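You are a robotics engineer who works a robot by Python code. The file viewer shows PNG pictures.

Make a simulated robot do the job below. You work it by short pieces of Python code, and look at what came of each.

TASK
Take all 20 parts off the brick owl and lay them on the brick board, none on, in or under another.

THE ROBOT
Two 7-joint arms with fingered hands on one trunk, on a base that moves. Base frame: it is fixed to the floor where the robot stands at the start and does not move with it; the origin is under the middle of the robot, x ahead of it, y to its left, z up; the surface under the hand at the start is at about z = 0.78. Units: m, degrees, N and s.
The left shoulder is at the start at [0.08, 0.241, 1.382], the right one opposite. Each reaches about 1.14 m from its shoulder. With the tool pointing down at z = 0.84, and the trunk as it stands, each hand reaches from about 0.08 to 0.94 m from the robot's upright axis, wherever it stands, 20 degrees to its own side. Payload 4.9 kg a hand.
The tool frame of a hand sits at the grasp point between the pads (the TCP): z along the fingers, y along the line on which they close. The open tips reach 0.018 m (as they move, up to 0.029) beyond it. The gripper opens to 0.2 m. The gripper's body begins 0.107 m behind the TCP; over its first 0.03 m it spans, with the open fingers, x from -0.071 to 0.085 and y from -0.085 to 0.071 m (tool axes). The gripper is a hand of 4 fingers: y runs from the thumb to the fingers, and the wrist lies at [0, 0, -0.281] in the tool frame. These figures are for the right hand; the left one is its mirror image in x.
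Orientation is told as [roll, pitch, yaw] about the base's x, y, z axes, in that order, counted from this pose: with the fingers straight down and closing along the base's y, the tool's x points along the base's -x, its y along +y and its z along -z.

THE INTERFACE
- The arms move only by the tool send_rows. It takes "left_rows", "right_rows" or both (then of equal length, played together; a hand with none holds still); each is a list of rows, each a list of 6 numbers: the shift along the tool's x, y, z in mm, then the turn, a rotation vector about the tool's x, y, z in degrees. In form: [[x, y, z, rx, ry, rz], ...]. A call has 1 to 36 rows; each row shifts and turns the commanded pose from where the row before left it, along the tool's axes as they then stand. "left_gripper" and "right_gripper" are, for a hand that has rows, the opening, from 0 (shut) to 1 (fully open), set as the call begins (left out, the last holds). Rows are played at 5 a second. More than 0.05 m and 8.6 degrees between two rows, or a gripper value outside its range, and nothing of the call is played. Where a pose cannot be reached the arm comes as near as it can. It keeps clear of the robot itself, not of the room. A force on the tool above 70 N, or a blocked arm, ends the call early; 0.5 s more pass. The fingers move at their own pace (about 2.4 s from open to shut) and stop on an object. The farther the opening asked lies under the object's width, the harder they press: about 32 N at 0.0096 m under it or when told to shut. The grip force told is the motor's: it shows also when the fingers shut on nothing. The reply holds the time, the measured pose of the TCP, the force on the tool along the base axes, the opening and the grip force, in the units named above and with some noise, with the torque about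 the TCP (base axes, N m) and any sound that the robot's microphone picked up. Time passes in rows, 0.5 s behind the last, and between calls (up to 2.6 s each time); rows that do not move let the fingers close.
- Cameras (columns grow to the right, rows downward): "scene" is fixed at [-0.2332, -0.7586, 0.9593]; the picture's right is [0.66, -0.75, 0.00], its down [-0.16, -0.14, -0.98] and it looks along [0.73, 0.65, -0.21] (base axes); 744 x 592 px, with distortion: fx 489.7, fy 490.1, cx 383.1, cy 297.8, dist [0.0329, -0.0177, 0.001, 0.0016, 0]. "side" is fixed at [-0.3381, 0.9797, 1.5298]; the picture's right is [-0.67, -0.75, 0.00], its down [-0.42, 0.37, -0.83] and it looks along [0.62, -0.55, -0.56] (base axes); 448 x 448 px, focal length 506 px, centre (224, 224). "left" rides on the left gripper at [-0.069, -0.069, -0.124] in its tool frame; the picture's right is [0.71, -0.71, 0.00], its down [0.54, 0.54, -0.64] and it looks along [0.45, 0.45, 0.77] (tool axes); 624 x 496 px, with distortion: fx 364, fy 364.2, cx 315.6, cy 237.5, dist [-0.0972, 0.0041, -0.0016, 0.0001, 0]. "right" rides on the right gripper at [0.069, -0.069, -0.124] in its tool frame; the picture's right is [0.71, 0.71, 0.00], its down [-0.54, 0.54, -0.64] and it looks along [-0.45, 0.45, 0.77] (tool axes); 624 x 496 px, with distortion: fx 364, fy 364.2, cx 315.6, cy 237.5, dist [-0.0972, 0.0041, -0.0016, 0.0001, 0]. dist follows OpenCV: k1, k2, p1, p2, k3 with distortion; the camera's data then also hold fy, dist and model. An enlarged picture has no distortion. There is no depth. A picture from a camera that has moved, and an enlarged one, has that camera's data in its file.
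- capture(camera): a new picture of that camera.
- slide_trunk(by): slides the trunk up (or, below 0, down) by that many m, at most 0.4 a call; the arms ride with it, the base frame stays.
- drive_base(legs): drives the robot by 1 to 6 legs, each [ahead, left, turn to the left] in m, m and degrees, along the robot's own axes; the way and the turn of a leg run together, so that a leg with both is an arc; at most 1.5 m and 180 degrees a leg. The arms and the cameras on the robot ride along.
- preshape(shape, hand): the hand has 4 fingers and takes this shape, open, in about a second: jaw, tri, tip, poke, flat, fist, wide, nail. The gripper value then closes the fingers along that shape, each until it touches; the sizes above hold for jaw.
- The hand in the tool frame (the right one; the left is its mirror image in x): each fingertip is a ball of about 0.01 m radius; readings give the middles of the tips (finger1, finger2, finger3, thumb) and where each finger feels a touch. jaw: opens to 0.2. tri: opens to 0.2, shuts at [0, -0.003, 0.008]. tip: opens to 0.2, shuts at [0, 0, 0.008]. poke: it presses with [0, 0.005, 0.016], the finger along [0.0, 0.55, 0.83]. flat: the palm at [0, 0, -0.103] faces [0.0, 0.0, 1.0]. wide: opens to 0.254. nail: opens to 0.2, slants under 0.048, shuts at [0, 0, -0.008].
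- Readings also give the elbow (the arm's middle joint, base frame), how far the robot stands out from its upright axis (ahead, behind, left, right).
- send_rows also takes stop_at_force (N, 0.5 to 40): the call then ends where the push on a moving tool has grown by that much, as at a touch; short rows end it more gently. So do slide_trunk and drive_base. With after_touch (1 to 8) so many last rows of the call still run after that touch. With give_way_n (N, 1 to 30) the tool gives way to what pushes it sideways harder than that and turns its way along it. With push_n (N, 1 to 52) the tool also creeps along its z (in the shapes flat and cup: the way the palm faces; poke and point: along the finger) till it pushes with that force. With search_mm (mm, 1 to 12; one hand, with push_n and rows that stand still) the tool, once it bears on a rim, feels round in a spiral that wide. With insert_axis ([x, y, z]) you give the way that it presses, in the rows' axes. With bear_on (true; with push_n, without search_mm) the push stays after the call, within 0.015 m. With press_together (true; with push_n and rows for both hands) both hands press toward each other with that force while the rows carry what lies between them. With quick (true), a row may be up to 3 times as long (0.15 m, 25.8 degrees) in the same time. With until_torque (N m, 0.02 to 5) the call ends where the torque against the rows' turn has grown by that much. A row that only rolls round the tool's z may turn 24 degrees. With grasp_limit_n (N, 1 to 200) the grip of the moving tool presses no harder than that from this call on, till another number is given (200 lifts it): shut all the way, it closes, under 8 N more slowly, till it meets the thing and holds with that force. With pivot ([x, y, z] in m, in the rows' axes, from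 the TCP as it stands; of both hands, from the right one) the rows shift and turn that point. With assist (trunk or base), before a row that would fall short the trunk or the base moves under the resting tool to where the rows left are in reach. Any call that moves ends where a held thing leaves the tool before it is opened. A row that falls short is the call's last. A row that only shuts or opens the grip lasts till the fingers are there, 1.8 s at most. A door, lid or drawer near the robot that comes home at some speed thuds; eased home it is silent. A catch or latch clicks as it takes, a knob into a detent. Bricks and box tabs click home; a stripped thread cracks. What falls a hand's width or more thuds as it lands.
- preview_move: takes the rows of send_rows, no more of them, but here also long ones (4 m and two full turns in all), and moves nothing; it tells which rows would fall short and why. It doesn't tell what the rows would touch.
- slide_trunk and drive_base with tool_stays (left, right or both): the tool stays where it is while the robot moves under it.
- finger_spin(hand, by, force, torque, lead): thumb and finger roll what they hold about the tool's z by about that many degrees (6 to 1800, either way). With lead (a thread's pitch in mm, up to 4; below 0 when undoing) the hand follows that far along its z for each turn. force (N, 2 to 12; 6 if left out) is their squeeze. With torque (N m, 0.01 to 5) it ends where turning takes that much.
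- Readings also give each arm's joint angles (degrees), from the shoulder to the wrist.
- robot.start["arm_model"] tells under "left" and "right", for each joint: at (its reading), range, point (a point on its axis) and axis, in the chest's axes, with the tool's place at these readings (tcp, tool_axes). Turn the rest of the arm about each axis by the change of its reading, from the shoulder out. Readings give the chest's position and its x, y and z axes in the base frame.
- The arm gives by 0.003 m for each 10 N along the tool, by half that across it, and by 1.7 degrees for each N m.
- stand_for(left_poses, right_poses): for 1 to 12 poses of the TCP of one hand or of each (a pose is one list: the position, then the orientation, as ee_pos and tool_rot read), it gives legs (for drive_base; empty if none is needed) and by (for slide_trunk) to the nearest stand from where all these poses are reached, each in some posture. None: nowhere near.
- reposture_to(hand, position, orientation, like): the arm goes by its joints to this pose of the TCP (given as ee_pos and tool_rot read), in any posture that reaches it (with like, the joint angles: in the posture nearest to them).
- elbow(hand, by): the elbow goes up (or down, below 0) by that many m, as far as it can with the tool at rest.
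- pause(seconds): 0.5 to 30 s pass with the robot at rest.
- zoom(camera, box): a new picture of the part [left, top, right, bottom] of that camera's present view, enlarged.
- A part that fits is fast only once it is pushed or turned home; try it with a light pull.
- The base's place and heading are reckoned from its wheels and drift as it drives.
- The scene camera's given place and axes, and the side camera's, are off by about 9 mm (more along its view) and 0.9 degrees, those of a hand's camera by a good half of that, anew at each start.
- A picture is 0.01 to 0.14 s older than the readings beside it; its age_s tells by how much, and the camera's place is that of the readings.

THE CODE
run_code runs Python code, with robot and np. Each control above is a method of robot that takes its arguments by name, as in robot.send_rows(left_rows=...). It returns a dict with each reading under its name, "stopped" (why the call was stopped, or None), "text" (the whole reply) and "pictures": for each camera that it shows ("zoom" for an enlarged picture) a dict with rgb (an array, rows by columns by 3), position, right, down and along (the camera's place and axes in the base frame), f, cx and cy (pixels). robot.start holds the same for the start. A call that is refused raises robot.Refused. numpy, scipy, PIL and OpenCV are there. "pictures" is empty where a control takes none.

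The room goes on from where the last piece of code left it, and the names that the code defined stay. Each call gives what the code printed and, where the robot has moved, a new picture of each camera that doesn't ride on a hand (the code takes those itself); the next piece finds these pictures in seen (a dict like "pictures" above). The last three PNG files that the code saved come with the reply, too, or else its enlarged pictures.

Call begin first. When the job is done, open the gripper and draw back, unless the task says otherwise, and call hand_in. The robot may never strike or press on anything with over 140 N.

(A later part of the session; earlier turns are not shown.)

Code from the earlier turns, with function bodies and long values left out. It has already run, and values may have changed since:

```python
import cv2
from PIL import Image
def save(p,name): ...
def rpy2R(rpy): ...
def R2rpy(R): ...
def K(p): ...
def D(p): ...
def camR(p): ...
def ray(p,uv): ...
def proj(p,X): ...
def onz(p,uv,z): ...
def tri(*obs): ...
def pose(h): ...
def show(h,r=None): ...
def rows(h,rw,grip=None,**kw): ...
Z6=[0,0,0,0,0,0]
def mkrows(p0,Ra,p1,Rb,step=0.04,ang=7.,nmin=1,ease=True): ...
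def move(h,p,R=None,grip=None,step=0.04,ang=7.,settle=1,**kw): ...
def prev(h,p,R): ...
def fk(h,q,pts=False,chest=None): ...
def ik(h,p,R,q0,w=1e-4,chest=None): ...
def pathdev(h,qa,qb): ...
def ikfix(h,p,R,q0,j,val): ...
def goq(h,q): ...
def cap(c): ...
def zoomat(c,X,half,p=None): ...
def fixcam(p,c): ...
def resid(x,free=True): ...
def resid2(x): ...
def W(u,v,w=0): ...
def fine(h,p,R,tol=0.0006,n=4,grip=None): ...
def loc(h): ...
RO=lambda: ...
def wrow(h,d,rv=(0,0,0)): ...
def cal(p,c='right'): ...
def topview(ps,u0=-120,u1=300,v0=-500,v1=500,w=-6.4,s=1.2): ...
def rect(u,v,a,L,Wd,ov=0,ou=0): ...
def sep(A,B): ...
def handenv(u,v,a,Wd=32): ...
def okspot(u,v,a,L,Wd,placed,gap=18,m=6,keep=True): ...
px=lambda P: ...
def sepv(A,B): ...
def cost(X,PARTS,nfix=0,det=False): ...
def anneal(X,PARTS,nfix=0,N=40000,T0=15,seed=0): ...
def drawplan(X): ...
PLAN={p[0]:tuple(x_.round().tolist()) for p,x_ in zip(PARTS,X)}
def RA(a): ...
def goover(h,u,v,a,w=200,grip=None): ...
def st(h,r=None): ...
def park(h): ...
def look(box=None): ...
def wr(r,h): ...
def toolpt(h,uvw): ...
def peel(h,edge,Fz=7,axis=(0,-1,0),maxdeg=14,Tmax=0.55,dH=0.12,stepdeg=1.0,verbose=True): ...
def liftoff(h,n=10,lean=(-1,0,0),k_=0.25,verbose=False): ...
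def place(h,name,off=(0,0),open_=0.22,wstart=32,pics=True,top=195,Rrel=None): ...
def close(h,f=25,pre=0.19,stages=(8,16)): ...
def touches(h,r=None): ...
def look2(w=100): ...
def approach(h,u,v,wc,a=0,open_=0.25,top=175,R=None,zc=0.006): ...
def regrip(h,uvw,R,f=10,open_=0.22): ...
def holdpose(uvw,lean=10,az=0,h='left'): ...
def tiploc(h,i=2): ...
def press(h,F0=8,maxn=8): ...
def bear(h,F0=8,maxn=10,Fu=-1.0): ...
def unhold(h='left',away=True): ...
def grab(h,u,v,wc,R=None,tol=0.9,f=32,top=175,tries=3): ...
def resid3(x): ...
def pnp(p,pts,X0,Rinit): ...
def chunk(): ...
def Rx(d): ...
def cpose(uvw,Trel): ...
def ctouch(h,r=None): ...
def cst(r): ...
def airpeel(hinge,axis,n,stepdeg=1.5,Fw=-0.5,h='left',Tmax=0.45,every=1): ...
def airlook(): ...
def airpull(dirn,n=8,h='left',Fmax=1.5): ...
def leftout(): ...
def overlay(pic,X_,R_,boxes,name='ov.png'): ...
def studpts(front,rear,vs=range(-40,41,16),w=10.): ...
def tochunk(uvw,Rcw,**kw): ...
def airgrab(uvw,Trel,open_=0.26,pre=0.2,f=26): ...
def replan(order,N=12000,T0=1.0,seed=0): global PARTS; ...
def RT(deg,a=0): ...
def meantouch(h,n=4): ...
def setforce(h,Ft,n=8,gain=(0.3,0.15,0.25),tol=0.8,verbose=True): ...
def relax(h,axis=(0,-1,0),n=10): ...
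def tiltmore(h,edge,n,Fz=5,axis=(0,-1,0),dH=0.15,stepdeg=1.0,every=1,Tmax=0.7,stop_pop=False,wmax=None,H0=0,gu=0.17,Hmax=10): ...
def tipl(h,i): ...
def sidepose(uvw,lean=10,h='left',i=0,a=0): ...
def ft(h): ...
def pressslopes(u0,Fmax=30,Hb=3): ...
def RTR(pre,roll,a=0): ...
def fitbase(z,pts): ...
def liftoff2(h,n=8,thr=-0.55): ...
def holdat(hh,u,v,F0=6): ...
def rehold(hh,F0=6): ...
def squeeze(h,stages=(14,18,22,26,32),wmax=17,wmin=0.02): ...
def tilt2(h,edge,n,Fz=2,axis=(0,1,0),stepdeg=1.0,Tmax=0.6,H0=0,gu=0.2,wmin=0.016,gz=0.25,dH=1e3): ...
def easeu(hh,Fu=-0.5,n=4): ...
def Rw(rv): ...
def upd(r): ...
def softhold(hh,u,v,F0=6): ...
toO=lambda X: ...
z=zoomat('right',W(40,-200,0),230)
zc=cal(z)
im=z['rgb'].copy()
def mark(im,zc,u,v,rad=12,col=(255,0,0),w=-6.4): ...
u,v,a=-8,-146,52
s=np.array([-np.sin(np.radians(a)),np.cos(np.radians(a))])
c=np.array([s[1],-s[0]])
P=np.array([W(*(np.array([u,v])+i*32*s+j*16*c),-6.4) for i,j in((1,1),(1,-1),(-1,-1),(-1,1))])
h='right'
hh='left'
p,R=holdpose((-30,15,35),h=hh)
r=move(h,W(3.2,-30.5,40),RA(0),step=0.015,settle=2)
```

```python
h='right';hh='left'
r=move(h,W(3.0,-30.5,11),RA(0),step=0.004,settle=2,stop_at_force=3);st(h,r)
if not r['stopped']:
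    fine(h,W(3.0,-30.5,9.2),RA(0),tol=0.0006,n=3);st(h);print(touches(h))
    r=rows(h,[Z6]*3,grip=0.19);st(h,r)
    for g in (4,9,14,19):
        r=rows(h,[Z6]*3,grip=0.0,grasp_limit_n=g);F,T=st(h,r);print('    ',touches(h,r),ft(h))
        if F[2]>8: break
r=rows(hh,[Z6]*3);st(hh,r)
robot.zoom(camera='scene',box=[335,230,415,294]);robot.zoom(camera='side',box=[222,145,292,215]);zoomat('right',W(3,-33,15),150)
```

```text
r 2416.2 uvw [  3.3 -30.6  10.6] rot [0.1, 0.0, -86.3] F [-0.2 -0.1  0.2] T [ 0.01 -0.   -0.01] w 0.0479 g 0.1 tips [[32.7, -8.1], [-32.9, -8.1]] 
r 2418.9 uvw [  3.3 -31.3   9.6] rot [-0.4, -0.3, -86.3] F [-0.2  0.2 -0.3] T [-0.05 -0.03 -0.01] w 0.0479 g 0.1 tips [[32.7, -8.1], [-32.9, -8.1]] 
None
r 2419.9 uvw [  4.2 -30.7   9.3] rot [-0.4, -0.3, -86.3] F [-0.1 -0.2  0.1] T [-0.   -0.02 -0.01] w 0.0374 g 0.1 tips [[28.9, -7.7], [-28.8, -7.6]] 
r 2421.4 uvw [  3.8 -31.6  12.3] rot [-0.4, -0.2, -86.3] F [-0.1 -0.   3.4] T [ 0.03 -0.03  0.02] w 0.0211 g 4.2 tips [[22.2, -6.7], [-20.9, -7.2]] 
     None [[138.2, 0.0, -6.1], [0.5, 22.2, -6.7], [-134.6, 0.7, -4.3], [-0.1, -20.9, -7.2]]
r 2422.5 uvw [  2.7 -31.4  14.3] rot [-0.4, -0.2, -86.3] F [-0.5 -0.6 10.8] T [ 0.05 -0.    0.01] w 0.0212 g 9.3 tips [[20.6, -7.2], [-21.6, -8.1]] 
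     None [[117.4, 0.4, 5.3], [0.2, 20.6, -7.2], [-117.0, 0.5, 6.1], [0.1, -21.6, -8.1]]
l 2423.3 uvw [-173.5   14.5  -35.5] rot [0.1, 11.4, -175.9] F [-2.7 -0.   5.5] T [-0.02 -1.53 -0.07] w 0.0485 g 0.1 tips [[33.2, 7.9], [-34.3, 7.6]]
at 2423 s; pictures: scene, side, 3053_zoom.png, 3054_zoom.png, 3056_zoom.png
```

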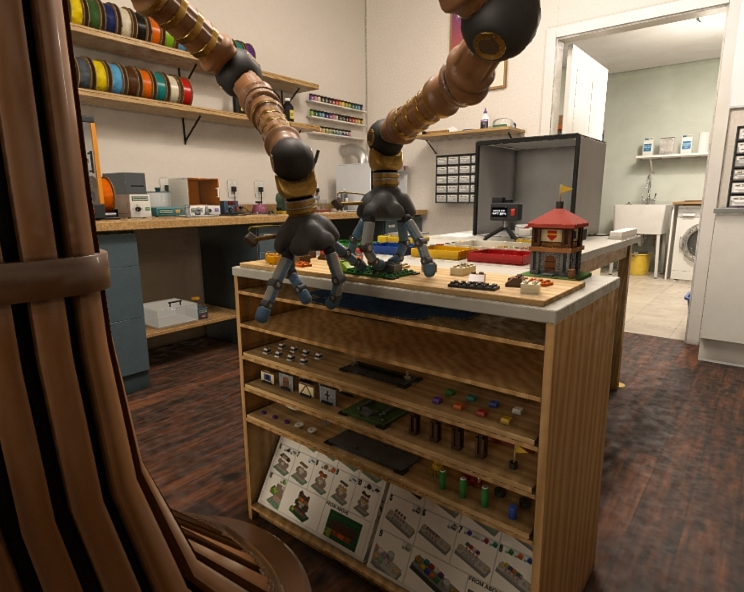

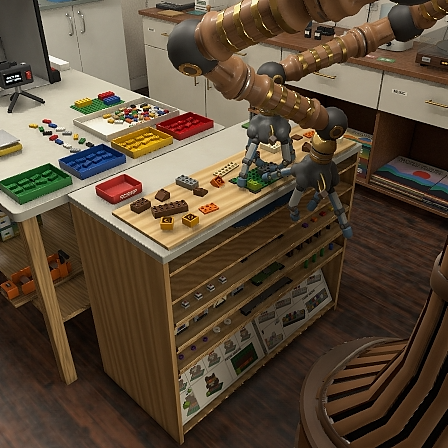

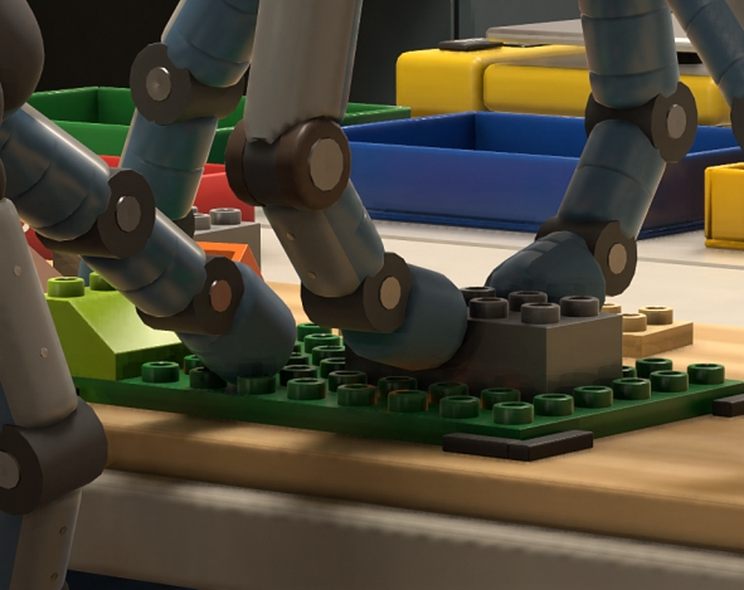

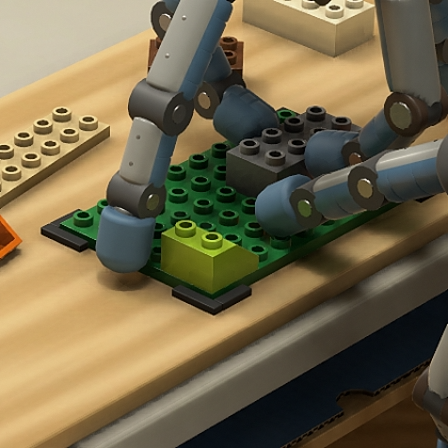

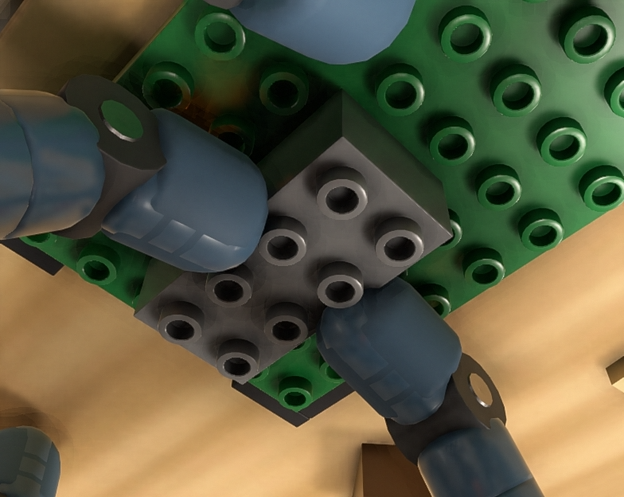

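```python
h='right';hh='left'
r=rows(h,[Z6]*4,grip=0.235);st(h,r)
fine(h,W(3.0,-31,11),RA(0),tol=0.0006,n=3);st(h)
r=rows(h,[wrow(h,[0,0,-1.0])]*9,stop_at_force=2);st(h,r);print(touches(h,r),[tipl(h,i) for i in (1,3)])
r=rows(h,[Z6]*3);st(h,r);print(touches(h,r))
robot.zoom(camera='scene',box=[355,245,405,285]);zoomat('right',W(3,-33,15),120)
```

```text
r 2424.9 uvw [  3.1 -30.8  10.3] rot [-0.4, -0.3, -86.3] F [-0.2  0.2  3.8] T [-0.01  0.    0.02] w 0.0477 g 0.0 tips [[32.8, -8.2], [-32.4, -8.1]] 
r 2425.8 uvw [  3.2 -30.6  11.3] rot [0.0, 0.1, -86.2] F [-0.1 -0.   0.1] T [-0.   -0.01  0.  ] w 0.048 g 0.0 tips [[32.8, -8.2], [-32.4, -8.1]] 
r 2428.2 uvw [  2.9 -30.6   6. ] rot [0.0, 0.1, -86.2] F [-0.4  0.6  1.3] T [ 0.02 -0.    0.  ] w 0.048 g 0.2 tips [[32.8, -8.2], [-32.4, -8.1]] ['stopped in row 9 (right hand): the force on the tool changed by as much as was asked; the commanded pose now l']
[[30.7, -26.5, 5.3]] [array([ 35.7, -30.6,  14.2]), array([-29.5, -30.3,  14.1])]
r 2428.9 uvw [  2.6 -30.7   5.9] rot [0.1, 0.1, -86.2] F [0.2 0.1 2.5] T [ 0.03 -0.06  0.01] w 0.0481 g 0.1 tips [[32.8, -8.2], [-32.4, -8.1]] 
None
at 2429 s; pictures: scene, side, 3062_zoom.png, 3064_zoom.png
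```

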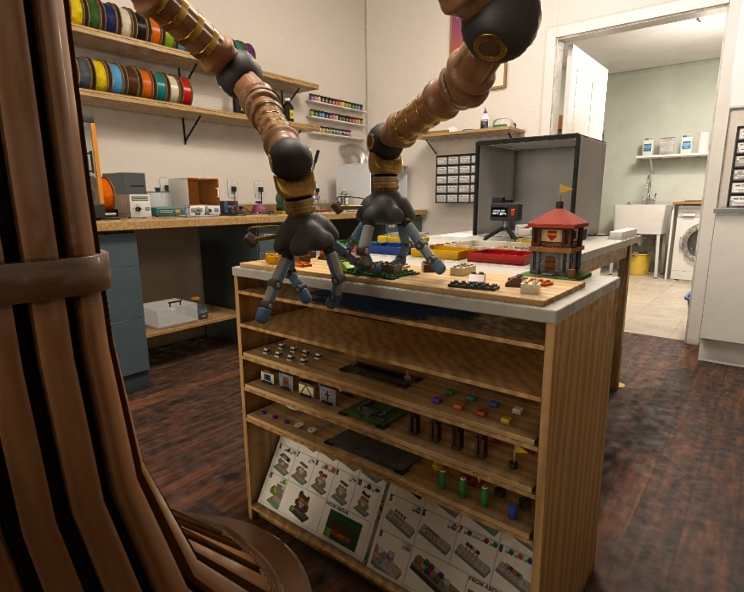

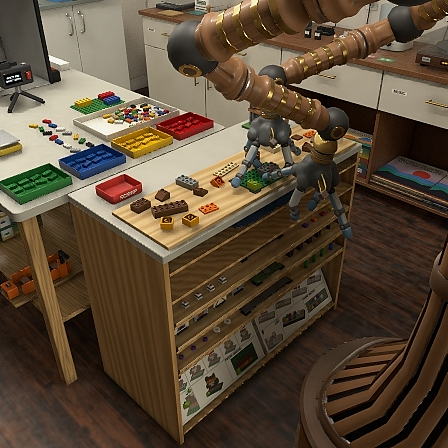

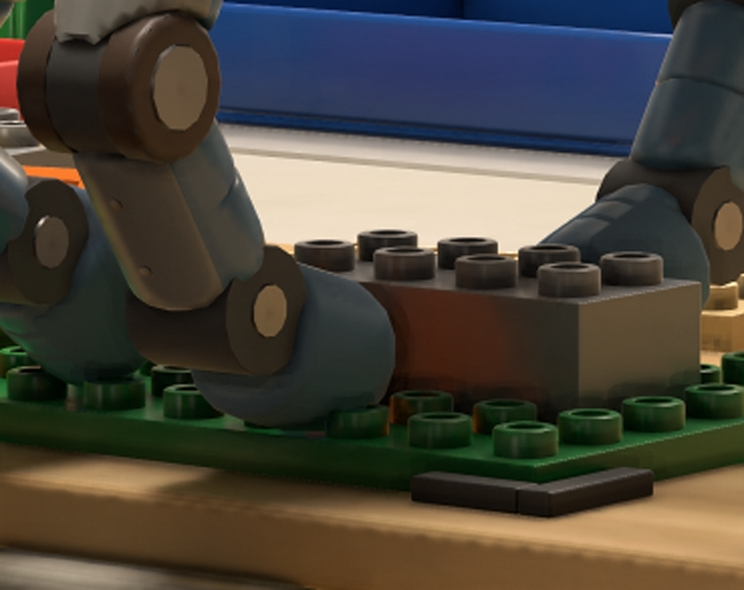

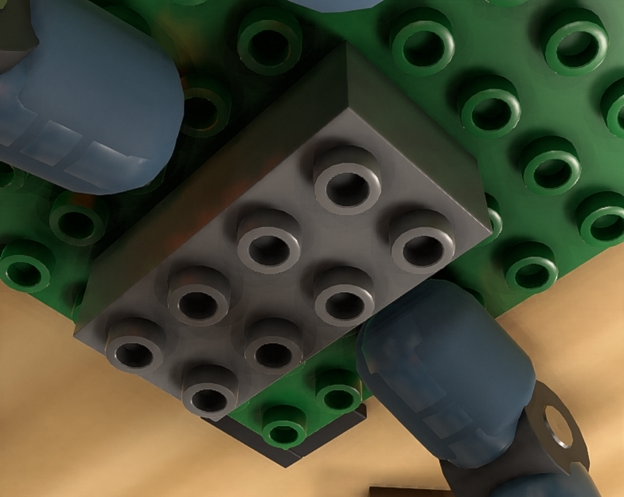

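```python
h='right';hh='left'
r=rows(h,[wrow(h,[0.3,-1.2,0.5]),Z6,Z6]);st(h,r)
r=rows(h,[Z6]*3,grip=0.19);st(h,r);print(touches(h,r))
for g in (4,8,12):
    r=rows(h,[Z6]*3,grip=0.0,grasp_limit_n=g);F,T=st(h,r);print('    ',touches(h,r),ft(h))
    if F[2]>9: break
robot.zoom(camera='scene',box=[355,245,405,285]);zoomat('right',W(3,-33,15),120)
```

```text
r 2429.6 uvw [  3.5 -32.9   6.2] rot [0.0, 0.1, -86.2] F [-0.6  0.3  3. ] T [ 0.01 -0.01  0.03] w 0.048 g 0.0 tips [[32.8, -8.2], [-32.4, -8.1]] 
r 2431.0 uvw [  3.7 -32.9   5.9] rot [0.0, 0.1, -86.2] F [0.1 0.1 1.7] T [-0.   -0.03  0.  ] w 0.0384 g 0.0 tips [[27.9, -8.9], [-27.9, -7.4]] ['stopped in row 3 (right hand): the held thing left the tool; the commanded pose is now the measured one']
None
r 2432.1 uvw [  3.4 -33.    6.7] rot [0.0, 0.1, -86.2] F [-0.5 -0.2  3.5] T [ 0.07 -0.05 -0.02] w 0.0235 g 4.3 tips [[22.2, -7.5], [-20.8, -8.2]] 
     None [[143.0, 0.1, -9.2], [-0.1, 22.2, -7.5], [-143.8, 0.3, -11.8], [0.6, -20.8, -8.2]]
r 2433.3 uvw [  3.1 -33.2   8.7] rot [-0.1, 0.5, -86.4] F [-0.  -0.7  4.7] T [ 0.41 -0.03  0.04] w 0.022 g 8.1 tips [[21.1, -9.1], [-18.8, -8.2]] ['heard: pop, click']
     None [[117.7, 0.0, 4.9], [0.3, 21.1, -9.1], [-124.6, -0.3, 2.7], [0.0, -18.8, -8.2]]
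r 2434.2 uvw [  2.6 -33.3   9.2] rot [0.1, -0.1, -86.3] F [-0.  -1.7  9.1] T [0.06 0.05 0.01] w 0.0211 g 12.1 tips [[19.4, -9.0], [-18.8, -8.2]] 
     [[19.3, -33.0, 18.3], [-12.3, -33.5, 17.5]] [[117.7, 0.0, 4.9], [0.1, 19.4, -9.0], [-117.6, 0.1, 4.8], [0.0, -18.8, -8.2]]
at 2434 s; pictures: scene, side, 3071_zoom.png, 3073_zoom.png
```

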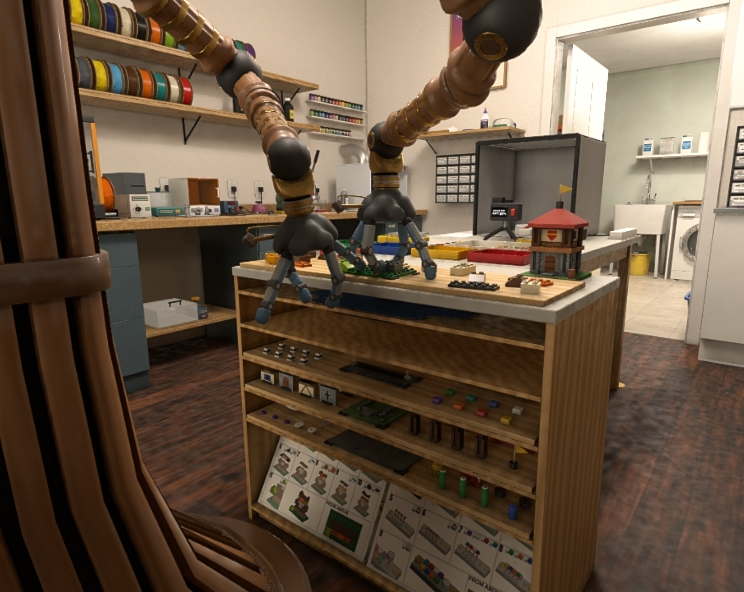

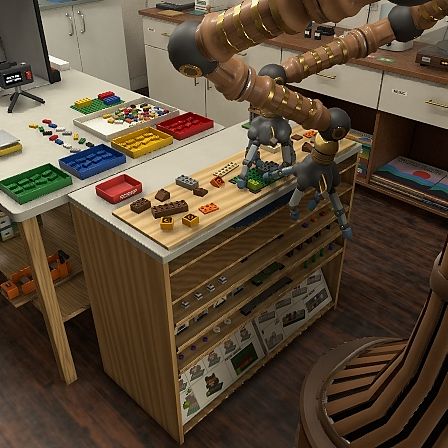

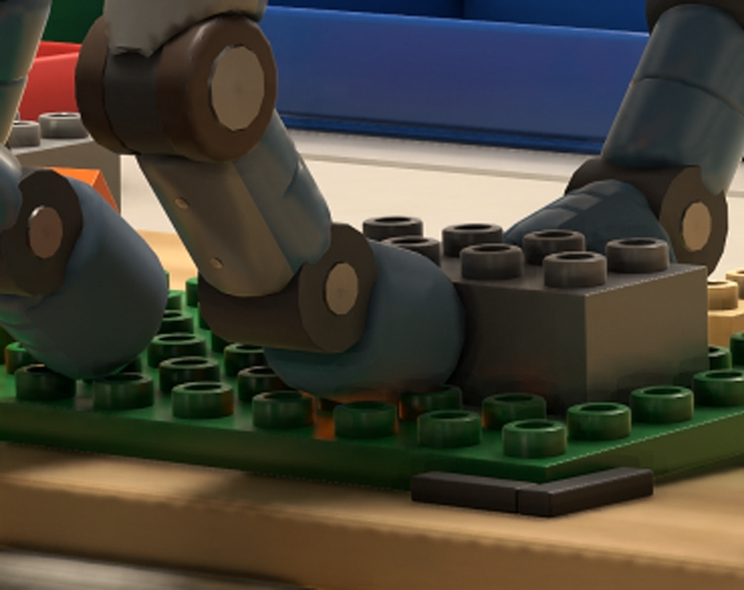

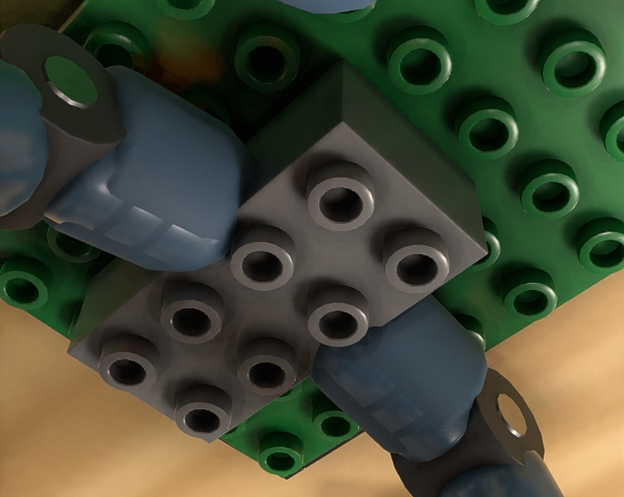

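```python
h='right';hh='left'
r=rows(hh,[Z6]*3);F,T=st(hh,r)
if F[2]<4.5: rehold(hh,6)
r=rows(h,[Z6]*3,grip=0.0,grasp_limit_n=17);st(h,r);print(touches(h,r))
tilt2(h,(20.3,-33,0),6,Fz=4,stepdeg=1.1,gz=0.15)
r=rows(hh,[Z6]*3);F,T=st(hh,r)
robot.zoom(camera='scene',box=[345,235,415,291]);robot.zoom(camera='side',box=[222,145,292,215]);zoomat('right',W(3,-33,15),120)
```

```text
l 2435.1 uvw [-172.8   15.3  -32.6] rot [0.1, 13.2, -176.2] F [-1.8 -0.7  2.7] T [ 0.02 -0.6  -0.04] w 0.0485 g 0.0 tips [[33.2, 7.9], [-34.3, 7.6]] 
l 2438.2 uvw [-175.7   13.7  -35.8] rot [0.3, 14.0, -176.1] F [-5.6 -0.2  5.5] T [ 0.11 -0.41 -0.01] w 0.0485 g 0.2 tips [[33.2, 7.9], [-34.3, 7.6]] 
   tip [-36.2  14.3  13.5] None
r 2439.0 uvw [  3.1 -33.4   9.2] rot [0.1, -0.1, -86.3] F [ 1.4 -0.2 10.1] T [ 0.06  0.17 -0.02] w 0.0209 g 17.3 tips [[19.4, -9.0], [-18.7, -7.7]] 
[[20.0, -33.3, 18.9], [-12.5, -33.6, 16.8]]
r 2440.4 uvw [  2.8 -33.3   9.5] rot [-0.9, -0.1, -86.2] F [ 1.3 -0.8  7.3] T [ 0.06  0.07 -0.02] w 0.0207 g 16.6 tips [[19.4, -9.0], [-19.2, -8.0]] 
       [[20.1, -33.1, 18.0], [-12.2, -33.3, 17.3]]
r 2441.2 uvw [  4.2 -32.1   8.8] rot [-2.1, -0.2, -86.2] F [1.7 0.3 5.7] T [0.04 0.08 0.  ] w 0.0207 g 16.9 tips [[19.4, -9.0], [-19.2, -8.0]] 
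       [[21.8, -32.6, 17.1], [-10.5, -32.2, 17.7]]
r 2442.0 uvw [  4.1 -31.9   8.9] rot [-3.1, -0.1, -86.1] F [ 2.3 -0.5  5.1] T [0.01 0.06 0.  ] w 0.0208 g 17.0 tips [[19.4, -9.0], [-19.2, -8.0]] 
       [[20.6, -31.8, 16.6], [-11.0, -32.0, 17.2]]
r 2442.8 uvw [  4.  -33.4   9.9] rot [-4.4, 0.0, -86.2] F [ 2.6 -0.1  2.9] T [-0.05  0.02 -0.01] w 0.0205 g 17.4 tips [[21.0, -9.7], [-19.2, -8.0]] 
       [[20.9, -32.5, 17.5], [-10.1, -33.2, 18.9]]
r 2443.6 uvw [  5.7 -32.4   9.8] rot [-5.2, 0.0, -86.1] F [2.9 0.1 2.4] T [ 0.    0.06 -0.02] w 0.0203 g 17.1 tips [[18.4, -10.3], [-18.0, -6.9]] 
       [[23.0, -32.6, 17.9], [-8.5, -32.1, 18.3]]
r 2444.4 uvw [  7.7 -32.5  10.2] rot [-6.3, -0.2, -86.2] F [2.7 0.4 0.4] T [ 0.01  0.02 -0.08] w 0.0202 g 17.0 tips [[18.4, -10.3], [-18.0, -6.9]] ['heard: pop']
       [[23.7, -32.9, 17.3], [-7.9, -32.1, 18.5]]
l 2445.2 uvw [-175.4   14.7  -38.1] rot [0.2, 13.7, -176.1] F [-4.5  0.   3.7] T [ 0.03 -0.25  0.  ] w 0.0485 g 0.0 tips [[33.2, 7.9], [-34.3, 7.6]]
at 2446 s; pictures: scene, side, 3089_zoom.png, 3090_zoom.png, 3092_zoom.png
```

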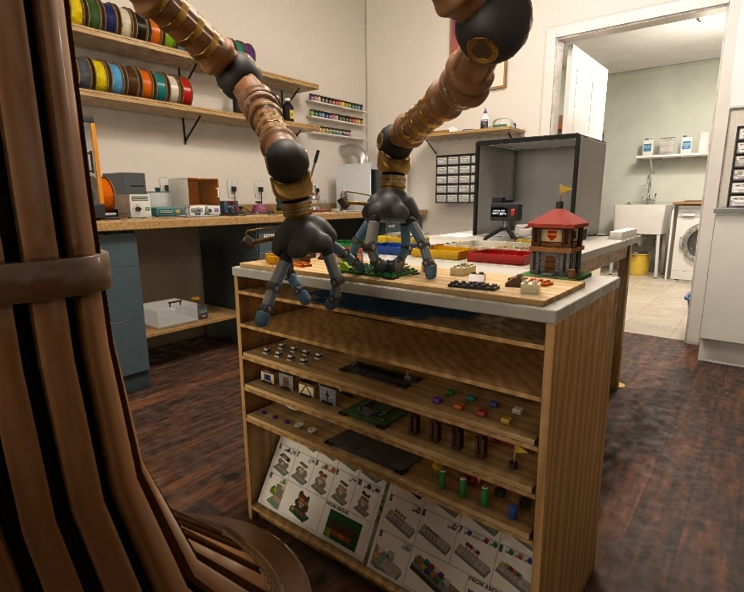

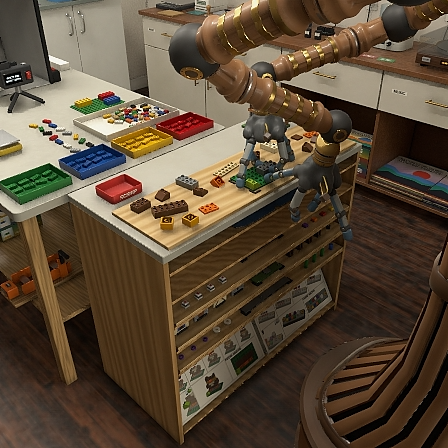

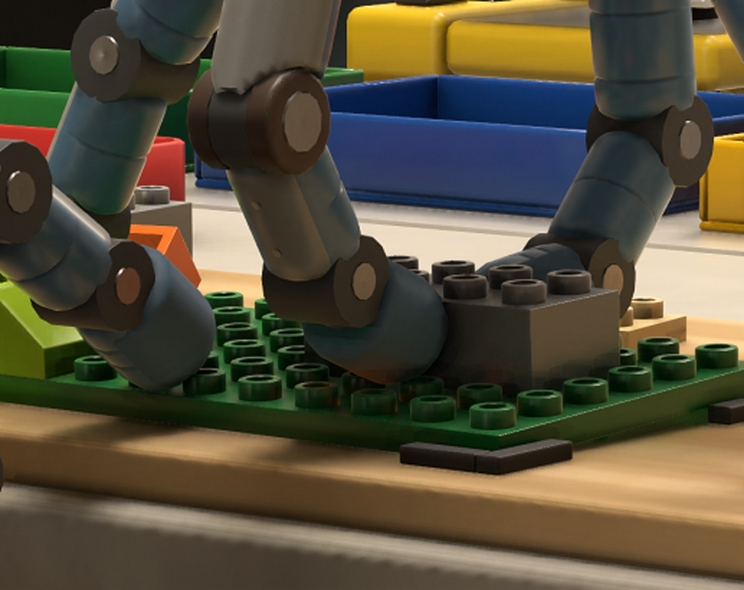

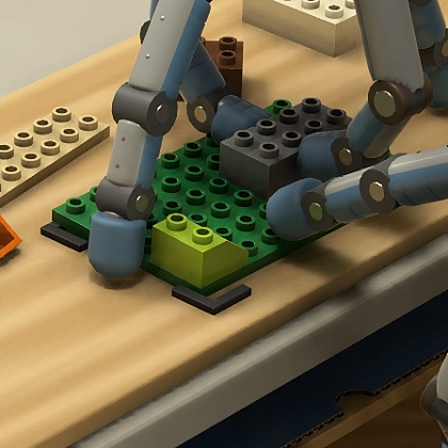

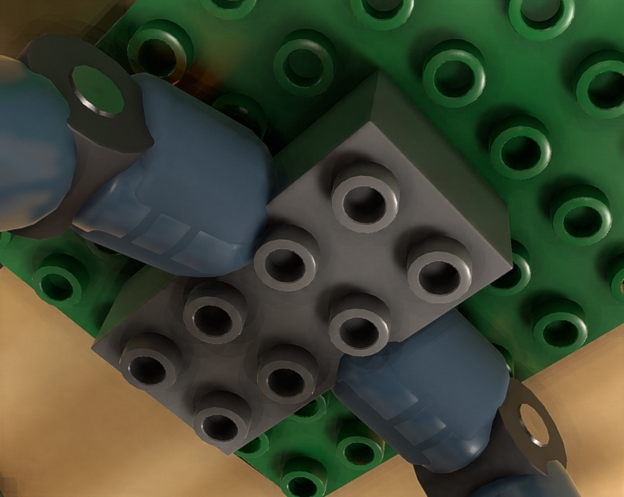

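```python
h='right';hh='left'
r=rows(hh,[wrow(hh,[-0.8,0,2.5])]*8+[Z6]*2);st(hh,r);print(tipl(hh,2))
r=rows(h,[Z6]*3);st(h,r);print(touches(h,r),[tipl(h,i) for i in range(4)])
robot.zoom(camera='scene',box=[345,240,425,291]);robot.zoom(camera='side',box=[222,150,292,210]);zoomat('right',W(3,-33,15),200)
```

```text
l 2451.4 uvw [-181.3   14.6  -17.6] rot [0.0, 12.3, -175.9] F [-0.4 -0.2 -0.5] T [ 0.01 -0.01  0.01] w 0.0485 g 0.1 tips [[33.2, 7.9], [-34.3, 7.6]] 
[-42.   15.   26.1]
r 2452.4 uvw [  5.7 -32.5  10.1] rot [-6.3, 0.0, -86.1] F [-0.9  1.1  2.8] T [-0.28 -0.11  0.02] w 0.0208 g 17.2 tips [[18.4, -10.3], [-19.7, -6.4]] 
None [array([ 4.7, 86. ,  5.1]), array([ 25.1, -32.5,  18.3]), array([   5.1, -148.3,    4.4]), array([-13.2, -32.4,  18.6])]
at 2454 s; pictures: scene, side, 3096_zoom.png, 3097_zoom.png, 3099_zoom.png
```

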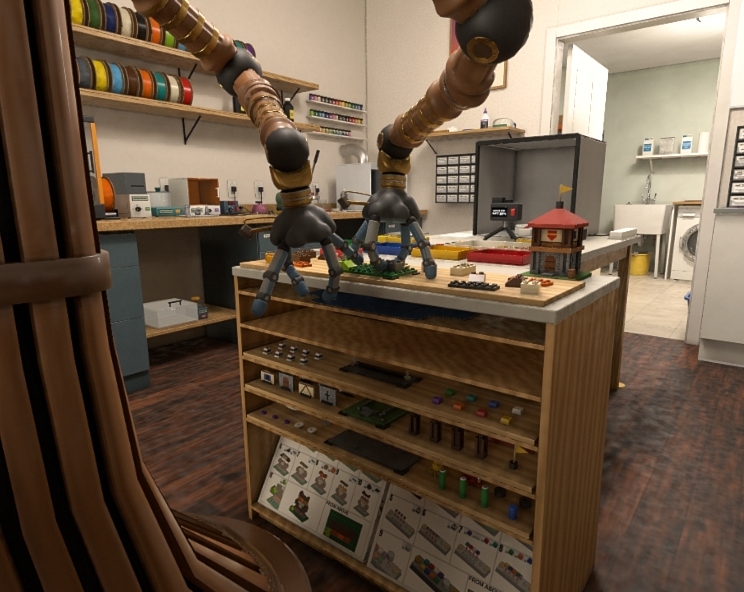

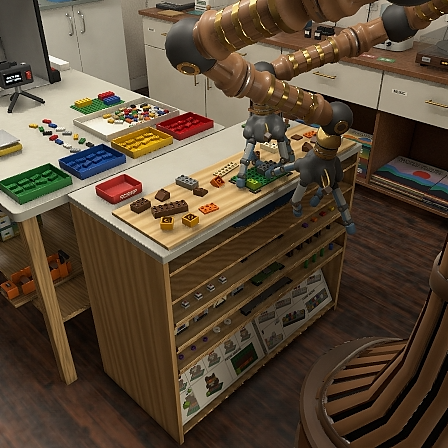

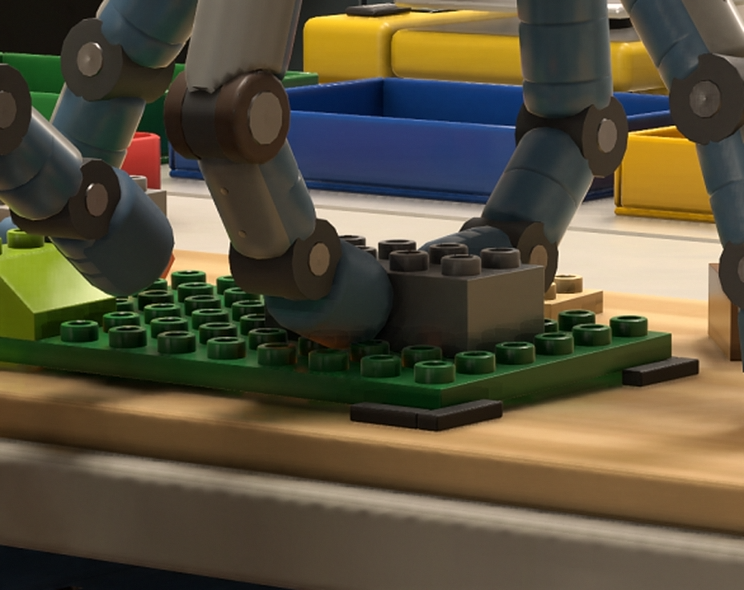

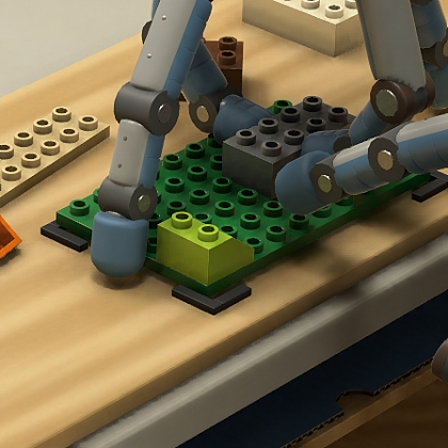

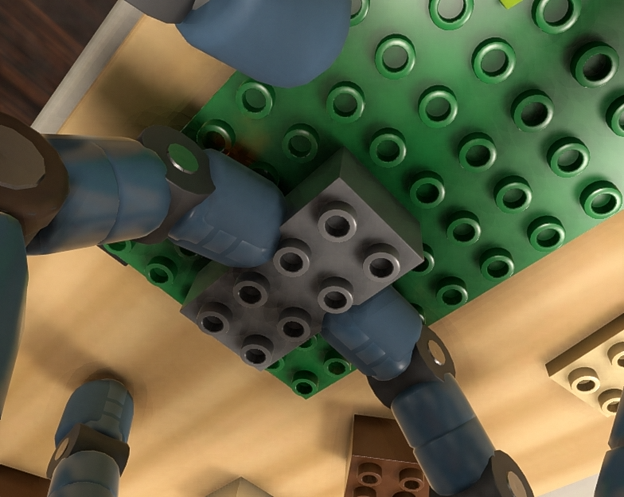

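```python
h='right';hh='left'
for k in range(4):
    r=rows(h,[wrow(h,[-1.0,0,0]),Z6,Z6]);F,T=st(h,r)
    if F[0]>3: break
def hookhold(hh,u,v,F0=6,Fu=1.0,n=20):
    p,R=holdpose((u,v,22),h=hh);r=move(hh,p,R,step=0.005,settle=3,stop_at_force=3);st(hh,r);print('   ',tipl(hh,2))
    fine(hh,p,R,tol=0.001,n=2)
    return hookmore(hh,F0,Fu,n)
def hookmore(hh,F0=6,Fu=1.0,n=20):
    for k in range(n):
        r=rows(hh,[Z6,Z6,Z6]);F,T=wr(r,hh)
        if F[2]>F0-0.7 and F[0]>Fu-1.5: break
        du=np.clip((F[0]-Fu*F[2]/F0)*0.45,-1.5,0.5) if F[2]>0.8 else 0
        dz=-2.0 if F[2]<0.8 else -np.clip((F0-F[2])*0.5,-0.5,1.5)
        if tipl(hh,2)[0]<-35: du=max(du,0)
        r=rows(hh,[wrow(hh,[du,np.clip(F[1]*0.15,-1,1),dz])])
        print('     ',F.round(1),tipl(hh,2))
    st(hh,r);print('   tip',tipl(hh,2),touches(hh,r))
hookhold(hh,-27,15,4,1.0,12)
r=rows(h,[Z6]*3);st(h,r)
robot.zoom(camera='scene',box=[345,240,425,291]);robot.zoom(camera='side',box=[222,150,292,210]);zoomat('right',W(3,-33,15),200)
```

```text
r 2457.3 uvw [  6.6 -32.8  11.2] rot [-6.3, 0.0, -86.1] F [-0.3  0.3  2.5] T [-0.29 -0.14  0.01] w 0.0208 g 17.5 tips [[18.4, -10.3], [-19.7, -6.4]] 
r 2458.3 uvw [  3.2 -33.7   9.9] rot [-6.3, -0.1, -86.1] F [-0.2  0.5  4.2] T [-0.54 -0.14  0.03] w 0.0208 g 17.2 tips [[18.4, -10.3], [-19.7, -6.4]] 
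r 2459.3 uvw [  2.8 -33.8   9.9] rot [-6.5, -0.1, -86.1] F [-0.   0.3  2.9] T [-0.4   0.01  0.02] w 0.0205 g 17.1 tips [[19.2, -8.6], [-18.9, -8.2]] 
r 2460.3 uvw [  2.7 -33.4   9.7] rot [-6.5, -0.1, -86.1] F [0.4 0.1 2.8] T [-0.17 -0.03  0.04] w 0.0205 g 16.6 tips [[19.2, -8.6], [-18.9, -8.2]] 
l 2462.2 uvw [-167.4   16.4  -15.8] rot [0.2, 10.4, -176.1] F [0.2 0.  0.6] T [-0.01  0.   -0.01] w 0.0485 g 0.1 tips [[33.2, 7.9], [-34.3, 7.6]] 
    [-26.7  16.3  23.2]
      [-0.1 -0.   0.1] [-27.5  14.   17.2]
      [-0.2 -0.2  0.1] [-27.1  14.2  16.3]
      [ 0.2 -0.2 -0.2] [-25.6  15.5  17.2]
      [-0.8 -0.6  0.9] [-26.6  14.5  16.5]
      [-0.8 -0.3  0.8] [-26.9  14.   15.2]
      [-0.9 -0.7  1.5] [-27.1  13.8  14. ]
      [-0.7 -0.1  1.3] [-27.4  14.3  12.8]
      [-0.7 -1.   1.6] [-29.5  13.2  12.6]
      [-0.3 -0.1  1.6] [-29.   12.6  10.9]
      [-0.6 -0.2  2.3] [-28.3  14.1  10.2]
      [-1.1 -0.2  2.8] [-28.7  14.2  11. ]
      [-1.4  0.2  3. ] [-30.6  15.1  11.4]
l 2481.6 uvw [-173.6   14.8  -31.2] rot [0.1, 10.6, -176.0] F [0.  0.5 1.6] T [ 0.01 -0.18  0.02] w 0.0485 g 0.0 tips [[33.2, 7.9], [-34.3, 7.6]] 
   tip [-30.6  15.1  11.4] None
r 2482.4 uvw [  2.4 -33.2   9.5] rot [-6.4, -0.1, -86.1] F [-0.3  0.2  1.5] T [ 0.03 -0.02  0.  ] w 0.0205 g 16.8 tips [[19.2, -8.6], [-18.9, -8.2]]
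at 2484 s; pictures: scene, side, 3132_zoom.png, 3133_zoom.png, 3135_zoom.png
```

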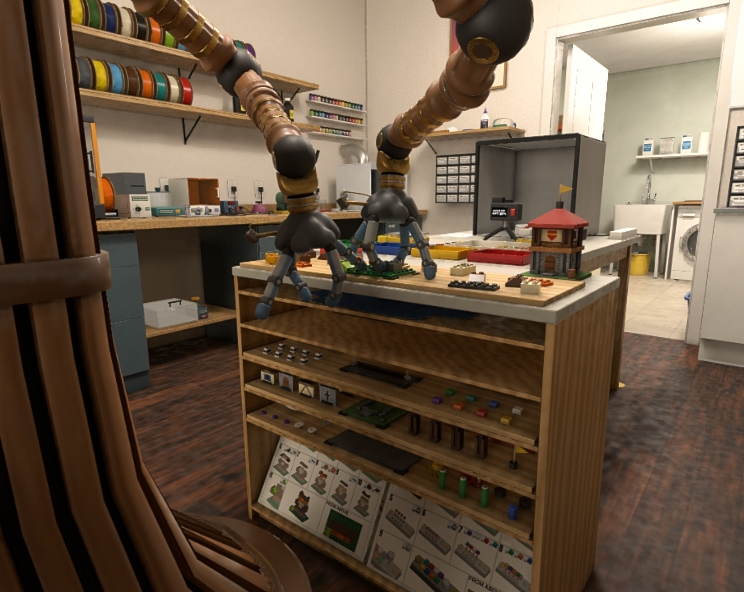

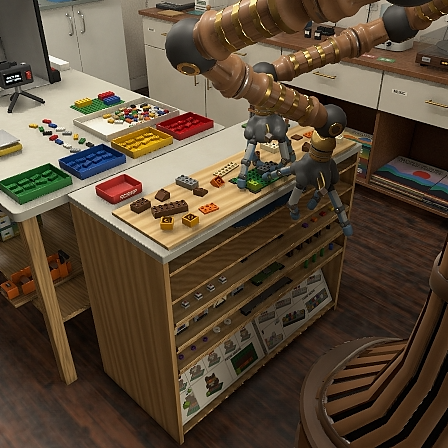

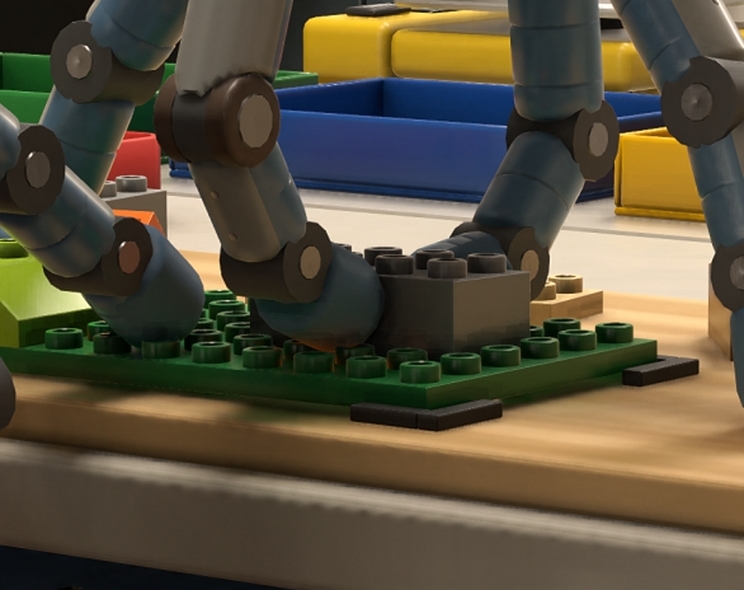

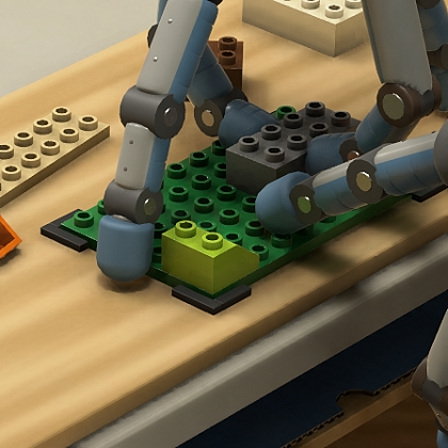

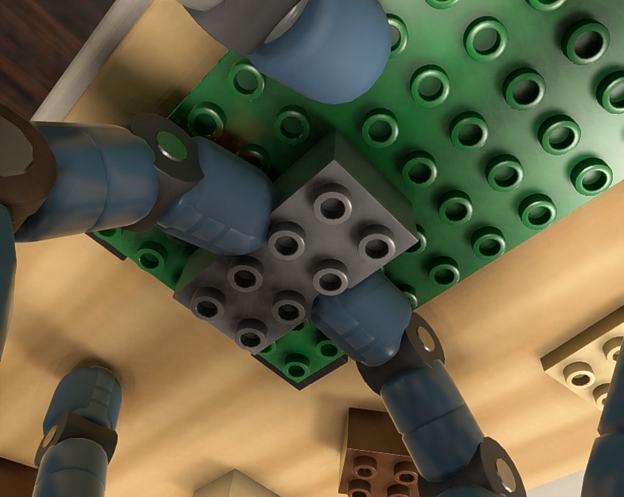

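```python
h='right';hh='left'
hookmore(hh,6,1.0,12)
for g in (22,27,32):
    r=rows(h,[Z6]*3,grip=0.0,grasp_limit_n=g);F,T=st(h,r);print('    ',touches(h,r))
    if F[2]>9 or r[h+'_grip_width']<0.016: break
r=rows(hh,[Z6]*3);F,T=st(hh,r)
robot.zoom(camera='scene',box=[345,240,425,291]);robot.zoom(camera='side',box=[222,150,292,210]);zoomat('right',W(3,-33,15),130)
```

```text
[-1.3  0.1  3.3] [-30.   14.3  11.7]
      [-0.8  0.2  3.7] [-30.   13.9  11.2]
      [-1.  -0.1  3.7] [-29.   15.   12.7]
      [-0.8  0.2  4.5] [-30.6  13.5  11.3]
      [-0.3 -0.   5.1] [-31.3  14.2  10.9]
      [-0.6 -0.   4.9] [-30.9  13.3  11.3]
      [-0.3  0.2  5. ] [-30.6  13.    9.8]
      [-0.   0.3  4.8] [-32.5  14.1  12.3]
      [-8.7  0.4  8.2] [-40.6  12.    9.1]
      [-10.4   0.5   8.4] [-40.8  13.7   9.7]
      [-10.1   0.1   8.3] [-39.7  13.6  10.2]
      [-9.2 -0.   7.6] [-39.7  13.6  10.2]
l 2503.0 uvw [-180.5   13.8  -33.8] rot [0.2, 12.1, -176.0] F [-5.2 -0.2  2.5] T [ 0.01 -0.53  0.03] w 0.0485 g 0.1 tips [[33.2, 7.9], [-34.3, 7.6]] 
   tip [-39.7  13.6  10.2] None
r 2503.8 uvw [  2.6 -32.8  10.1] rot [-6.4, -0.1, -86.1] F [3.6 1.5 0.3] T [-0.04  0.1  -0.01] w 0.0188 g 22.0 tips [[20.3, -9.3], [-18.1, -7.4]] 
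     [[20.4, -33.2, 17.8], [-11.0, -32.5, 20.5]]
r 2504.6 uvw [  2.5 -32.9  10.1] rot [-6.4, -0.1, -86.1] F [3.4 1.5 0.4] T [-0.01  0.08 -0.07] w 0.0183 g 27.1 tips [[20.3, -9.3], [-17.9, -8.1]] 
     [[20.7, -33.4, 17.4], [-11.4, -33.5, 19.9]]
r 2505.5 uvw [  2.6 -32.9  10.1] rot [-6.3, -0.1, -86.1] F [3.2 1.1 0.5] T [ 0.01  0.06 -0.05] w 0.0179 g 32.3 tips [[20.3, -9.3], [-17.9, -8.1]] 
     [[20.3, -33.6, 16.7], [-11.1, -32.7, 20.1]]
l 2506.3 uvw [-180.6   13.6  -33.6] rot [0.3, 12.2, -176.0] F [-10.2  -0.2   8.3] T [ 0.01 -0.64  0.02] w 0.0485 g 0.1 tips [[33.2, 7.9], [-34.3, 7.6]]
at 2507 s; pictures: scene, side, 3165_zoom.png, 3166_zoom.png, 3168_zoom.png
```

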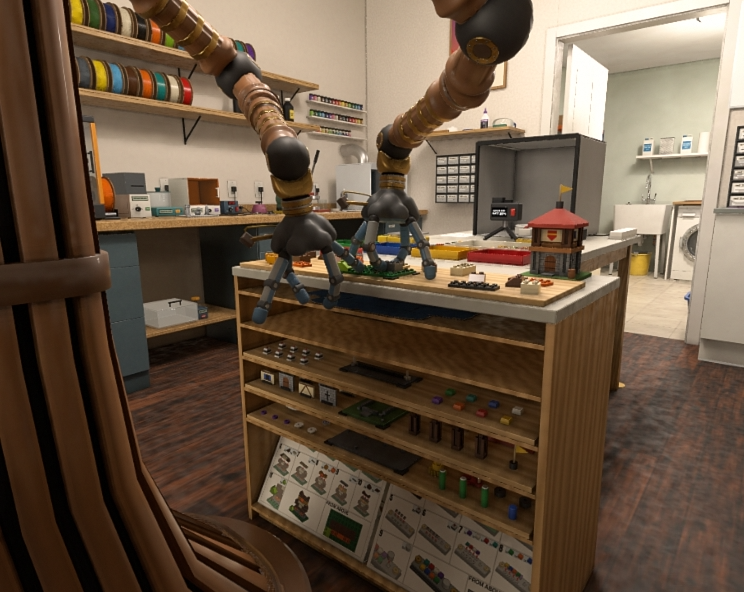

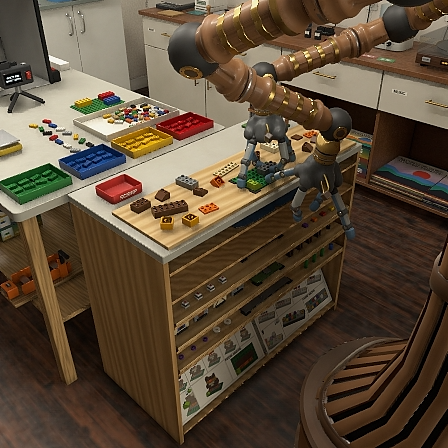

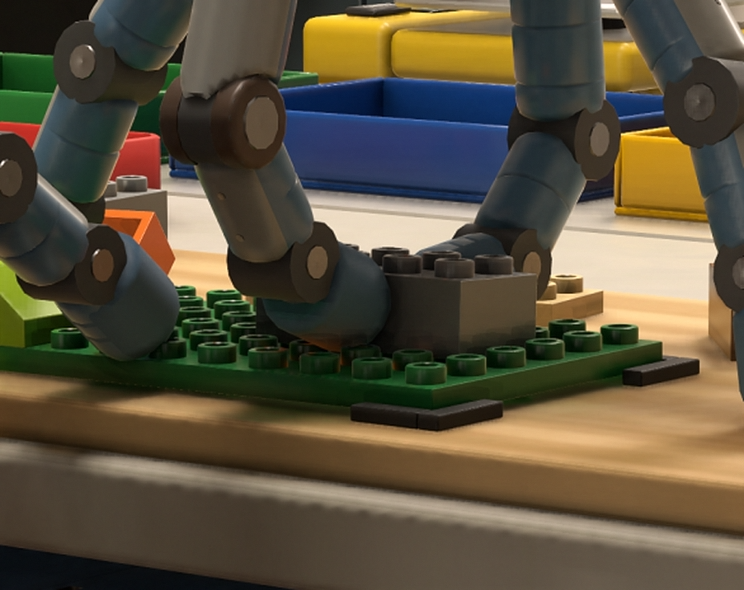

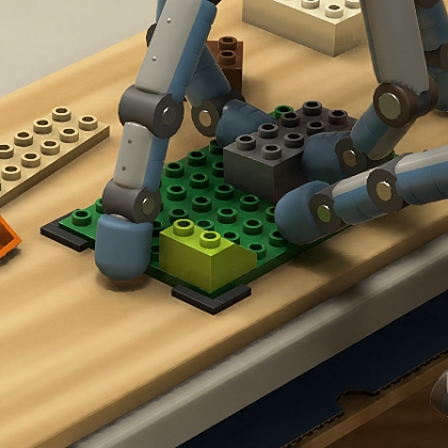

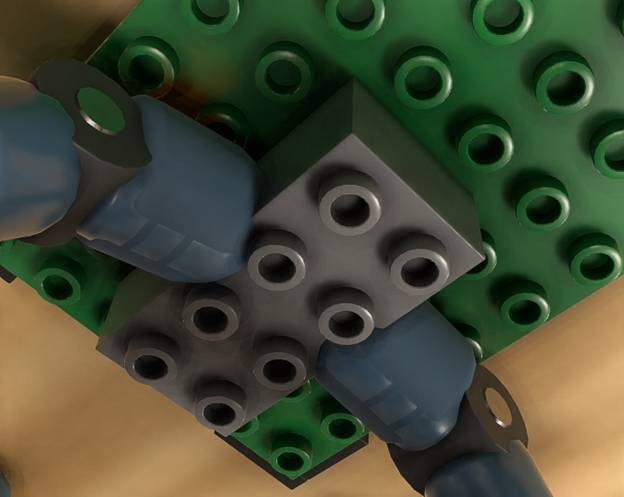

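```python
h='right';hh='left'
r=rows(hh,[wrow(hh,[-0.5,0,3])]*7+[Z6]*2);st(hh,r);print(tipl(hh,2))
r=rows(h,[Z6]*3);st(h,r)
def hookmore(hh,F0=6,Fu=0.0,n=20):
    for k in range(n):
        r=rows(hh,[Z6,Z6]);F,T=wr(r,hh);tp=tipl(hh,2)
        print('     ',F.round(1),tp)
        if F[0]<-5 or tp[0]<-37: print('slid');return False
        if F[2]>F0-0.7 and F[0]>Fu-2: break
        du=np.clip((F[0]-Fu*F[2]/F0)*0.35,-1.0,0.5) if F[2]>0.8 else 0
        dz=-2.0 if F[2]<0.8 else -np.clip((F0-F[2])*0.6,-0.5,1.8)
        if tp[0]<-33: du=max(du,0)
        r=rows(hh,[wrow(hh,[du,np.clip(F[1]*0.15,-1,1),dz])])
    return True
hookhold(hh,-27.5,7,5.5,0.0,16)
r=rows(h,[Z6]*3);st(h,r)
robot.zoom(camera='scene',box=[345,240,425,291]);robot.zoom(camera='side',box=[222,150,292,210])
```

```text
l 2512.2 uvw [-181.9   14.   -15.1] rot [-0.1, 9.8, -176.2] F [ 0.3 -0.1 -0.4] T [-0.   -0.03  0.02] w 0.0485 g 0.1 tips [[33.2, 7.9], [-34.3, 7.6]] 
[-40.4  13.4  22.5]
r 2513.1 uvw [  2.4 -32.7  10. ] rot [-6.6, -0.1, -86.1] F [0.1 0.7 2.9] T [-0.09 -0.07  0.06] w 0.0186 g 31.9 tips [[20.3, -9.3], [-17.9, -8.1]] 
l 2515.0 uvw [-167.6    7.3  -17.6] rot [-0.1, 9.8, -176.2] F [ 0.2 -0.1  0.3] T [ 0.    0.01 -0.01] w 0.0485 g 0.1 tips [[33.2, 7.9], [-34.3, 7.6]] 
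    [-26.1   6.6  20. ]
      [ 0.1  0.4 -0.2] [-28.2   6.6  21.7]
      [ 0.1  0.2 -0.1] [-27.5   3.8  20.6]
      [ 0.1 -0.4  0.2] [-28.6   5.7  18.6]
      [0.2 0.5 0.2] [-29.6   5.6  16.8]
      [-0.9  0.2  1.5] [-28.3   5.5  16.2]
      [-1.4  0.4  2.5] [-27.5   6.   14.7]
      [-1.6 -0.   2.8] [-29.1   6.3  14.8]
      [-2.4 -0.1  3.6] [-27.7   5.4  13.8]
      [-3.   0.   4.1] [-30.7   5.9  13.7]
      [-3.3  0.2  4.2] [-31.4   7.1  15.5]
      [-3.5  0.2  4.6] [-32.9   6.6  14.9]
      [-4.9 -0.   6.1] [-33.   7.  14.]
      [-4.7 -0.3  5.6] [-33.    7.8  14.1]
      [-5.2 -0.2  5.7] [-33.7   8.2  13.8]
slid
r 2534.6 uvw [  2.5 -32.7   9.8] rot [-6.5, -0.1, -86.1] F [2.9 1.  1.5] T [ 0.    0.07 -0.02] w 0.0181 g 32.0 tips [[20.7, -8.9], [-17.9, -8.1]]
at 2535 s; pictures: scene, side, 3203_zoom.png, 3204_zoom.png
```

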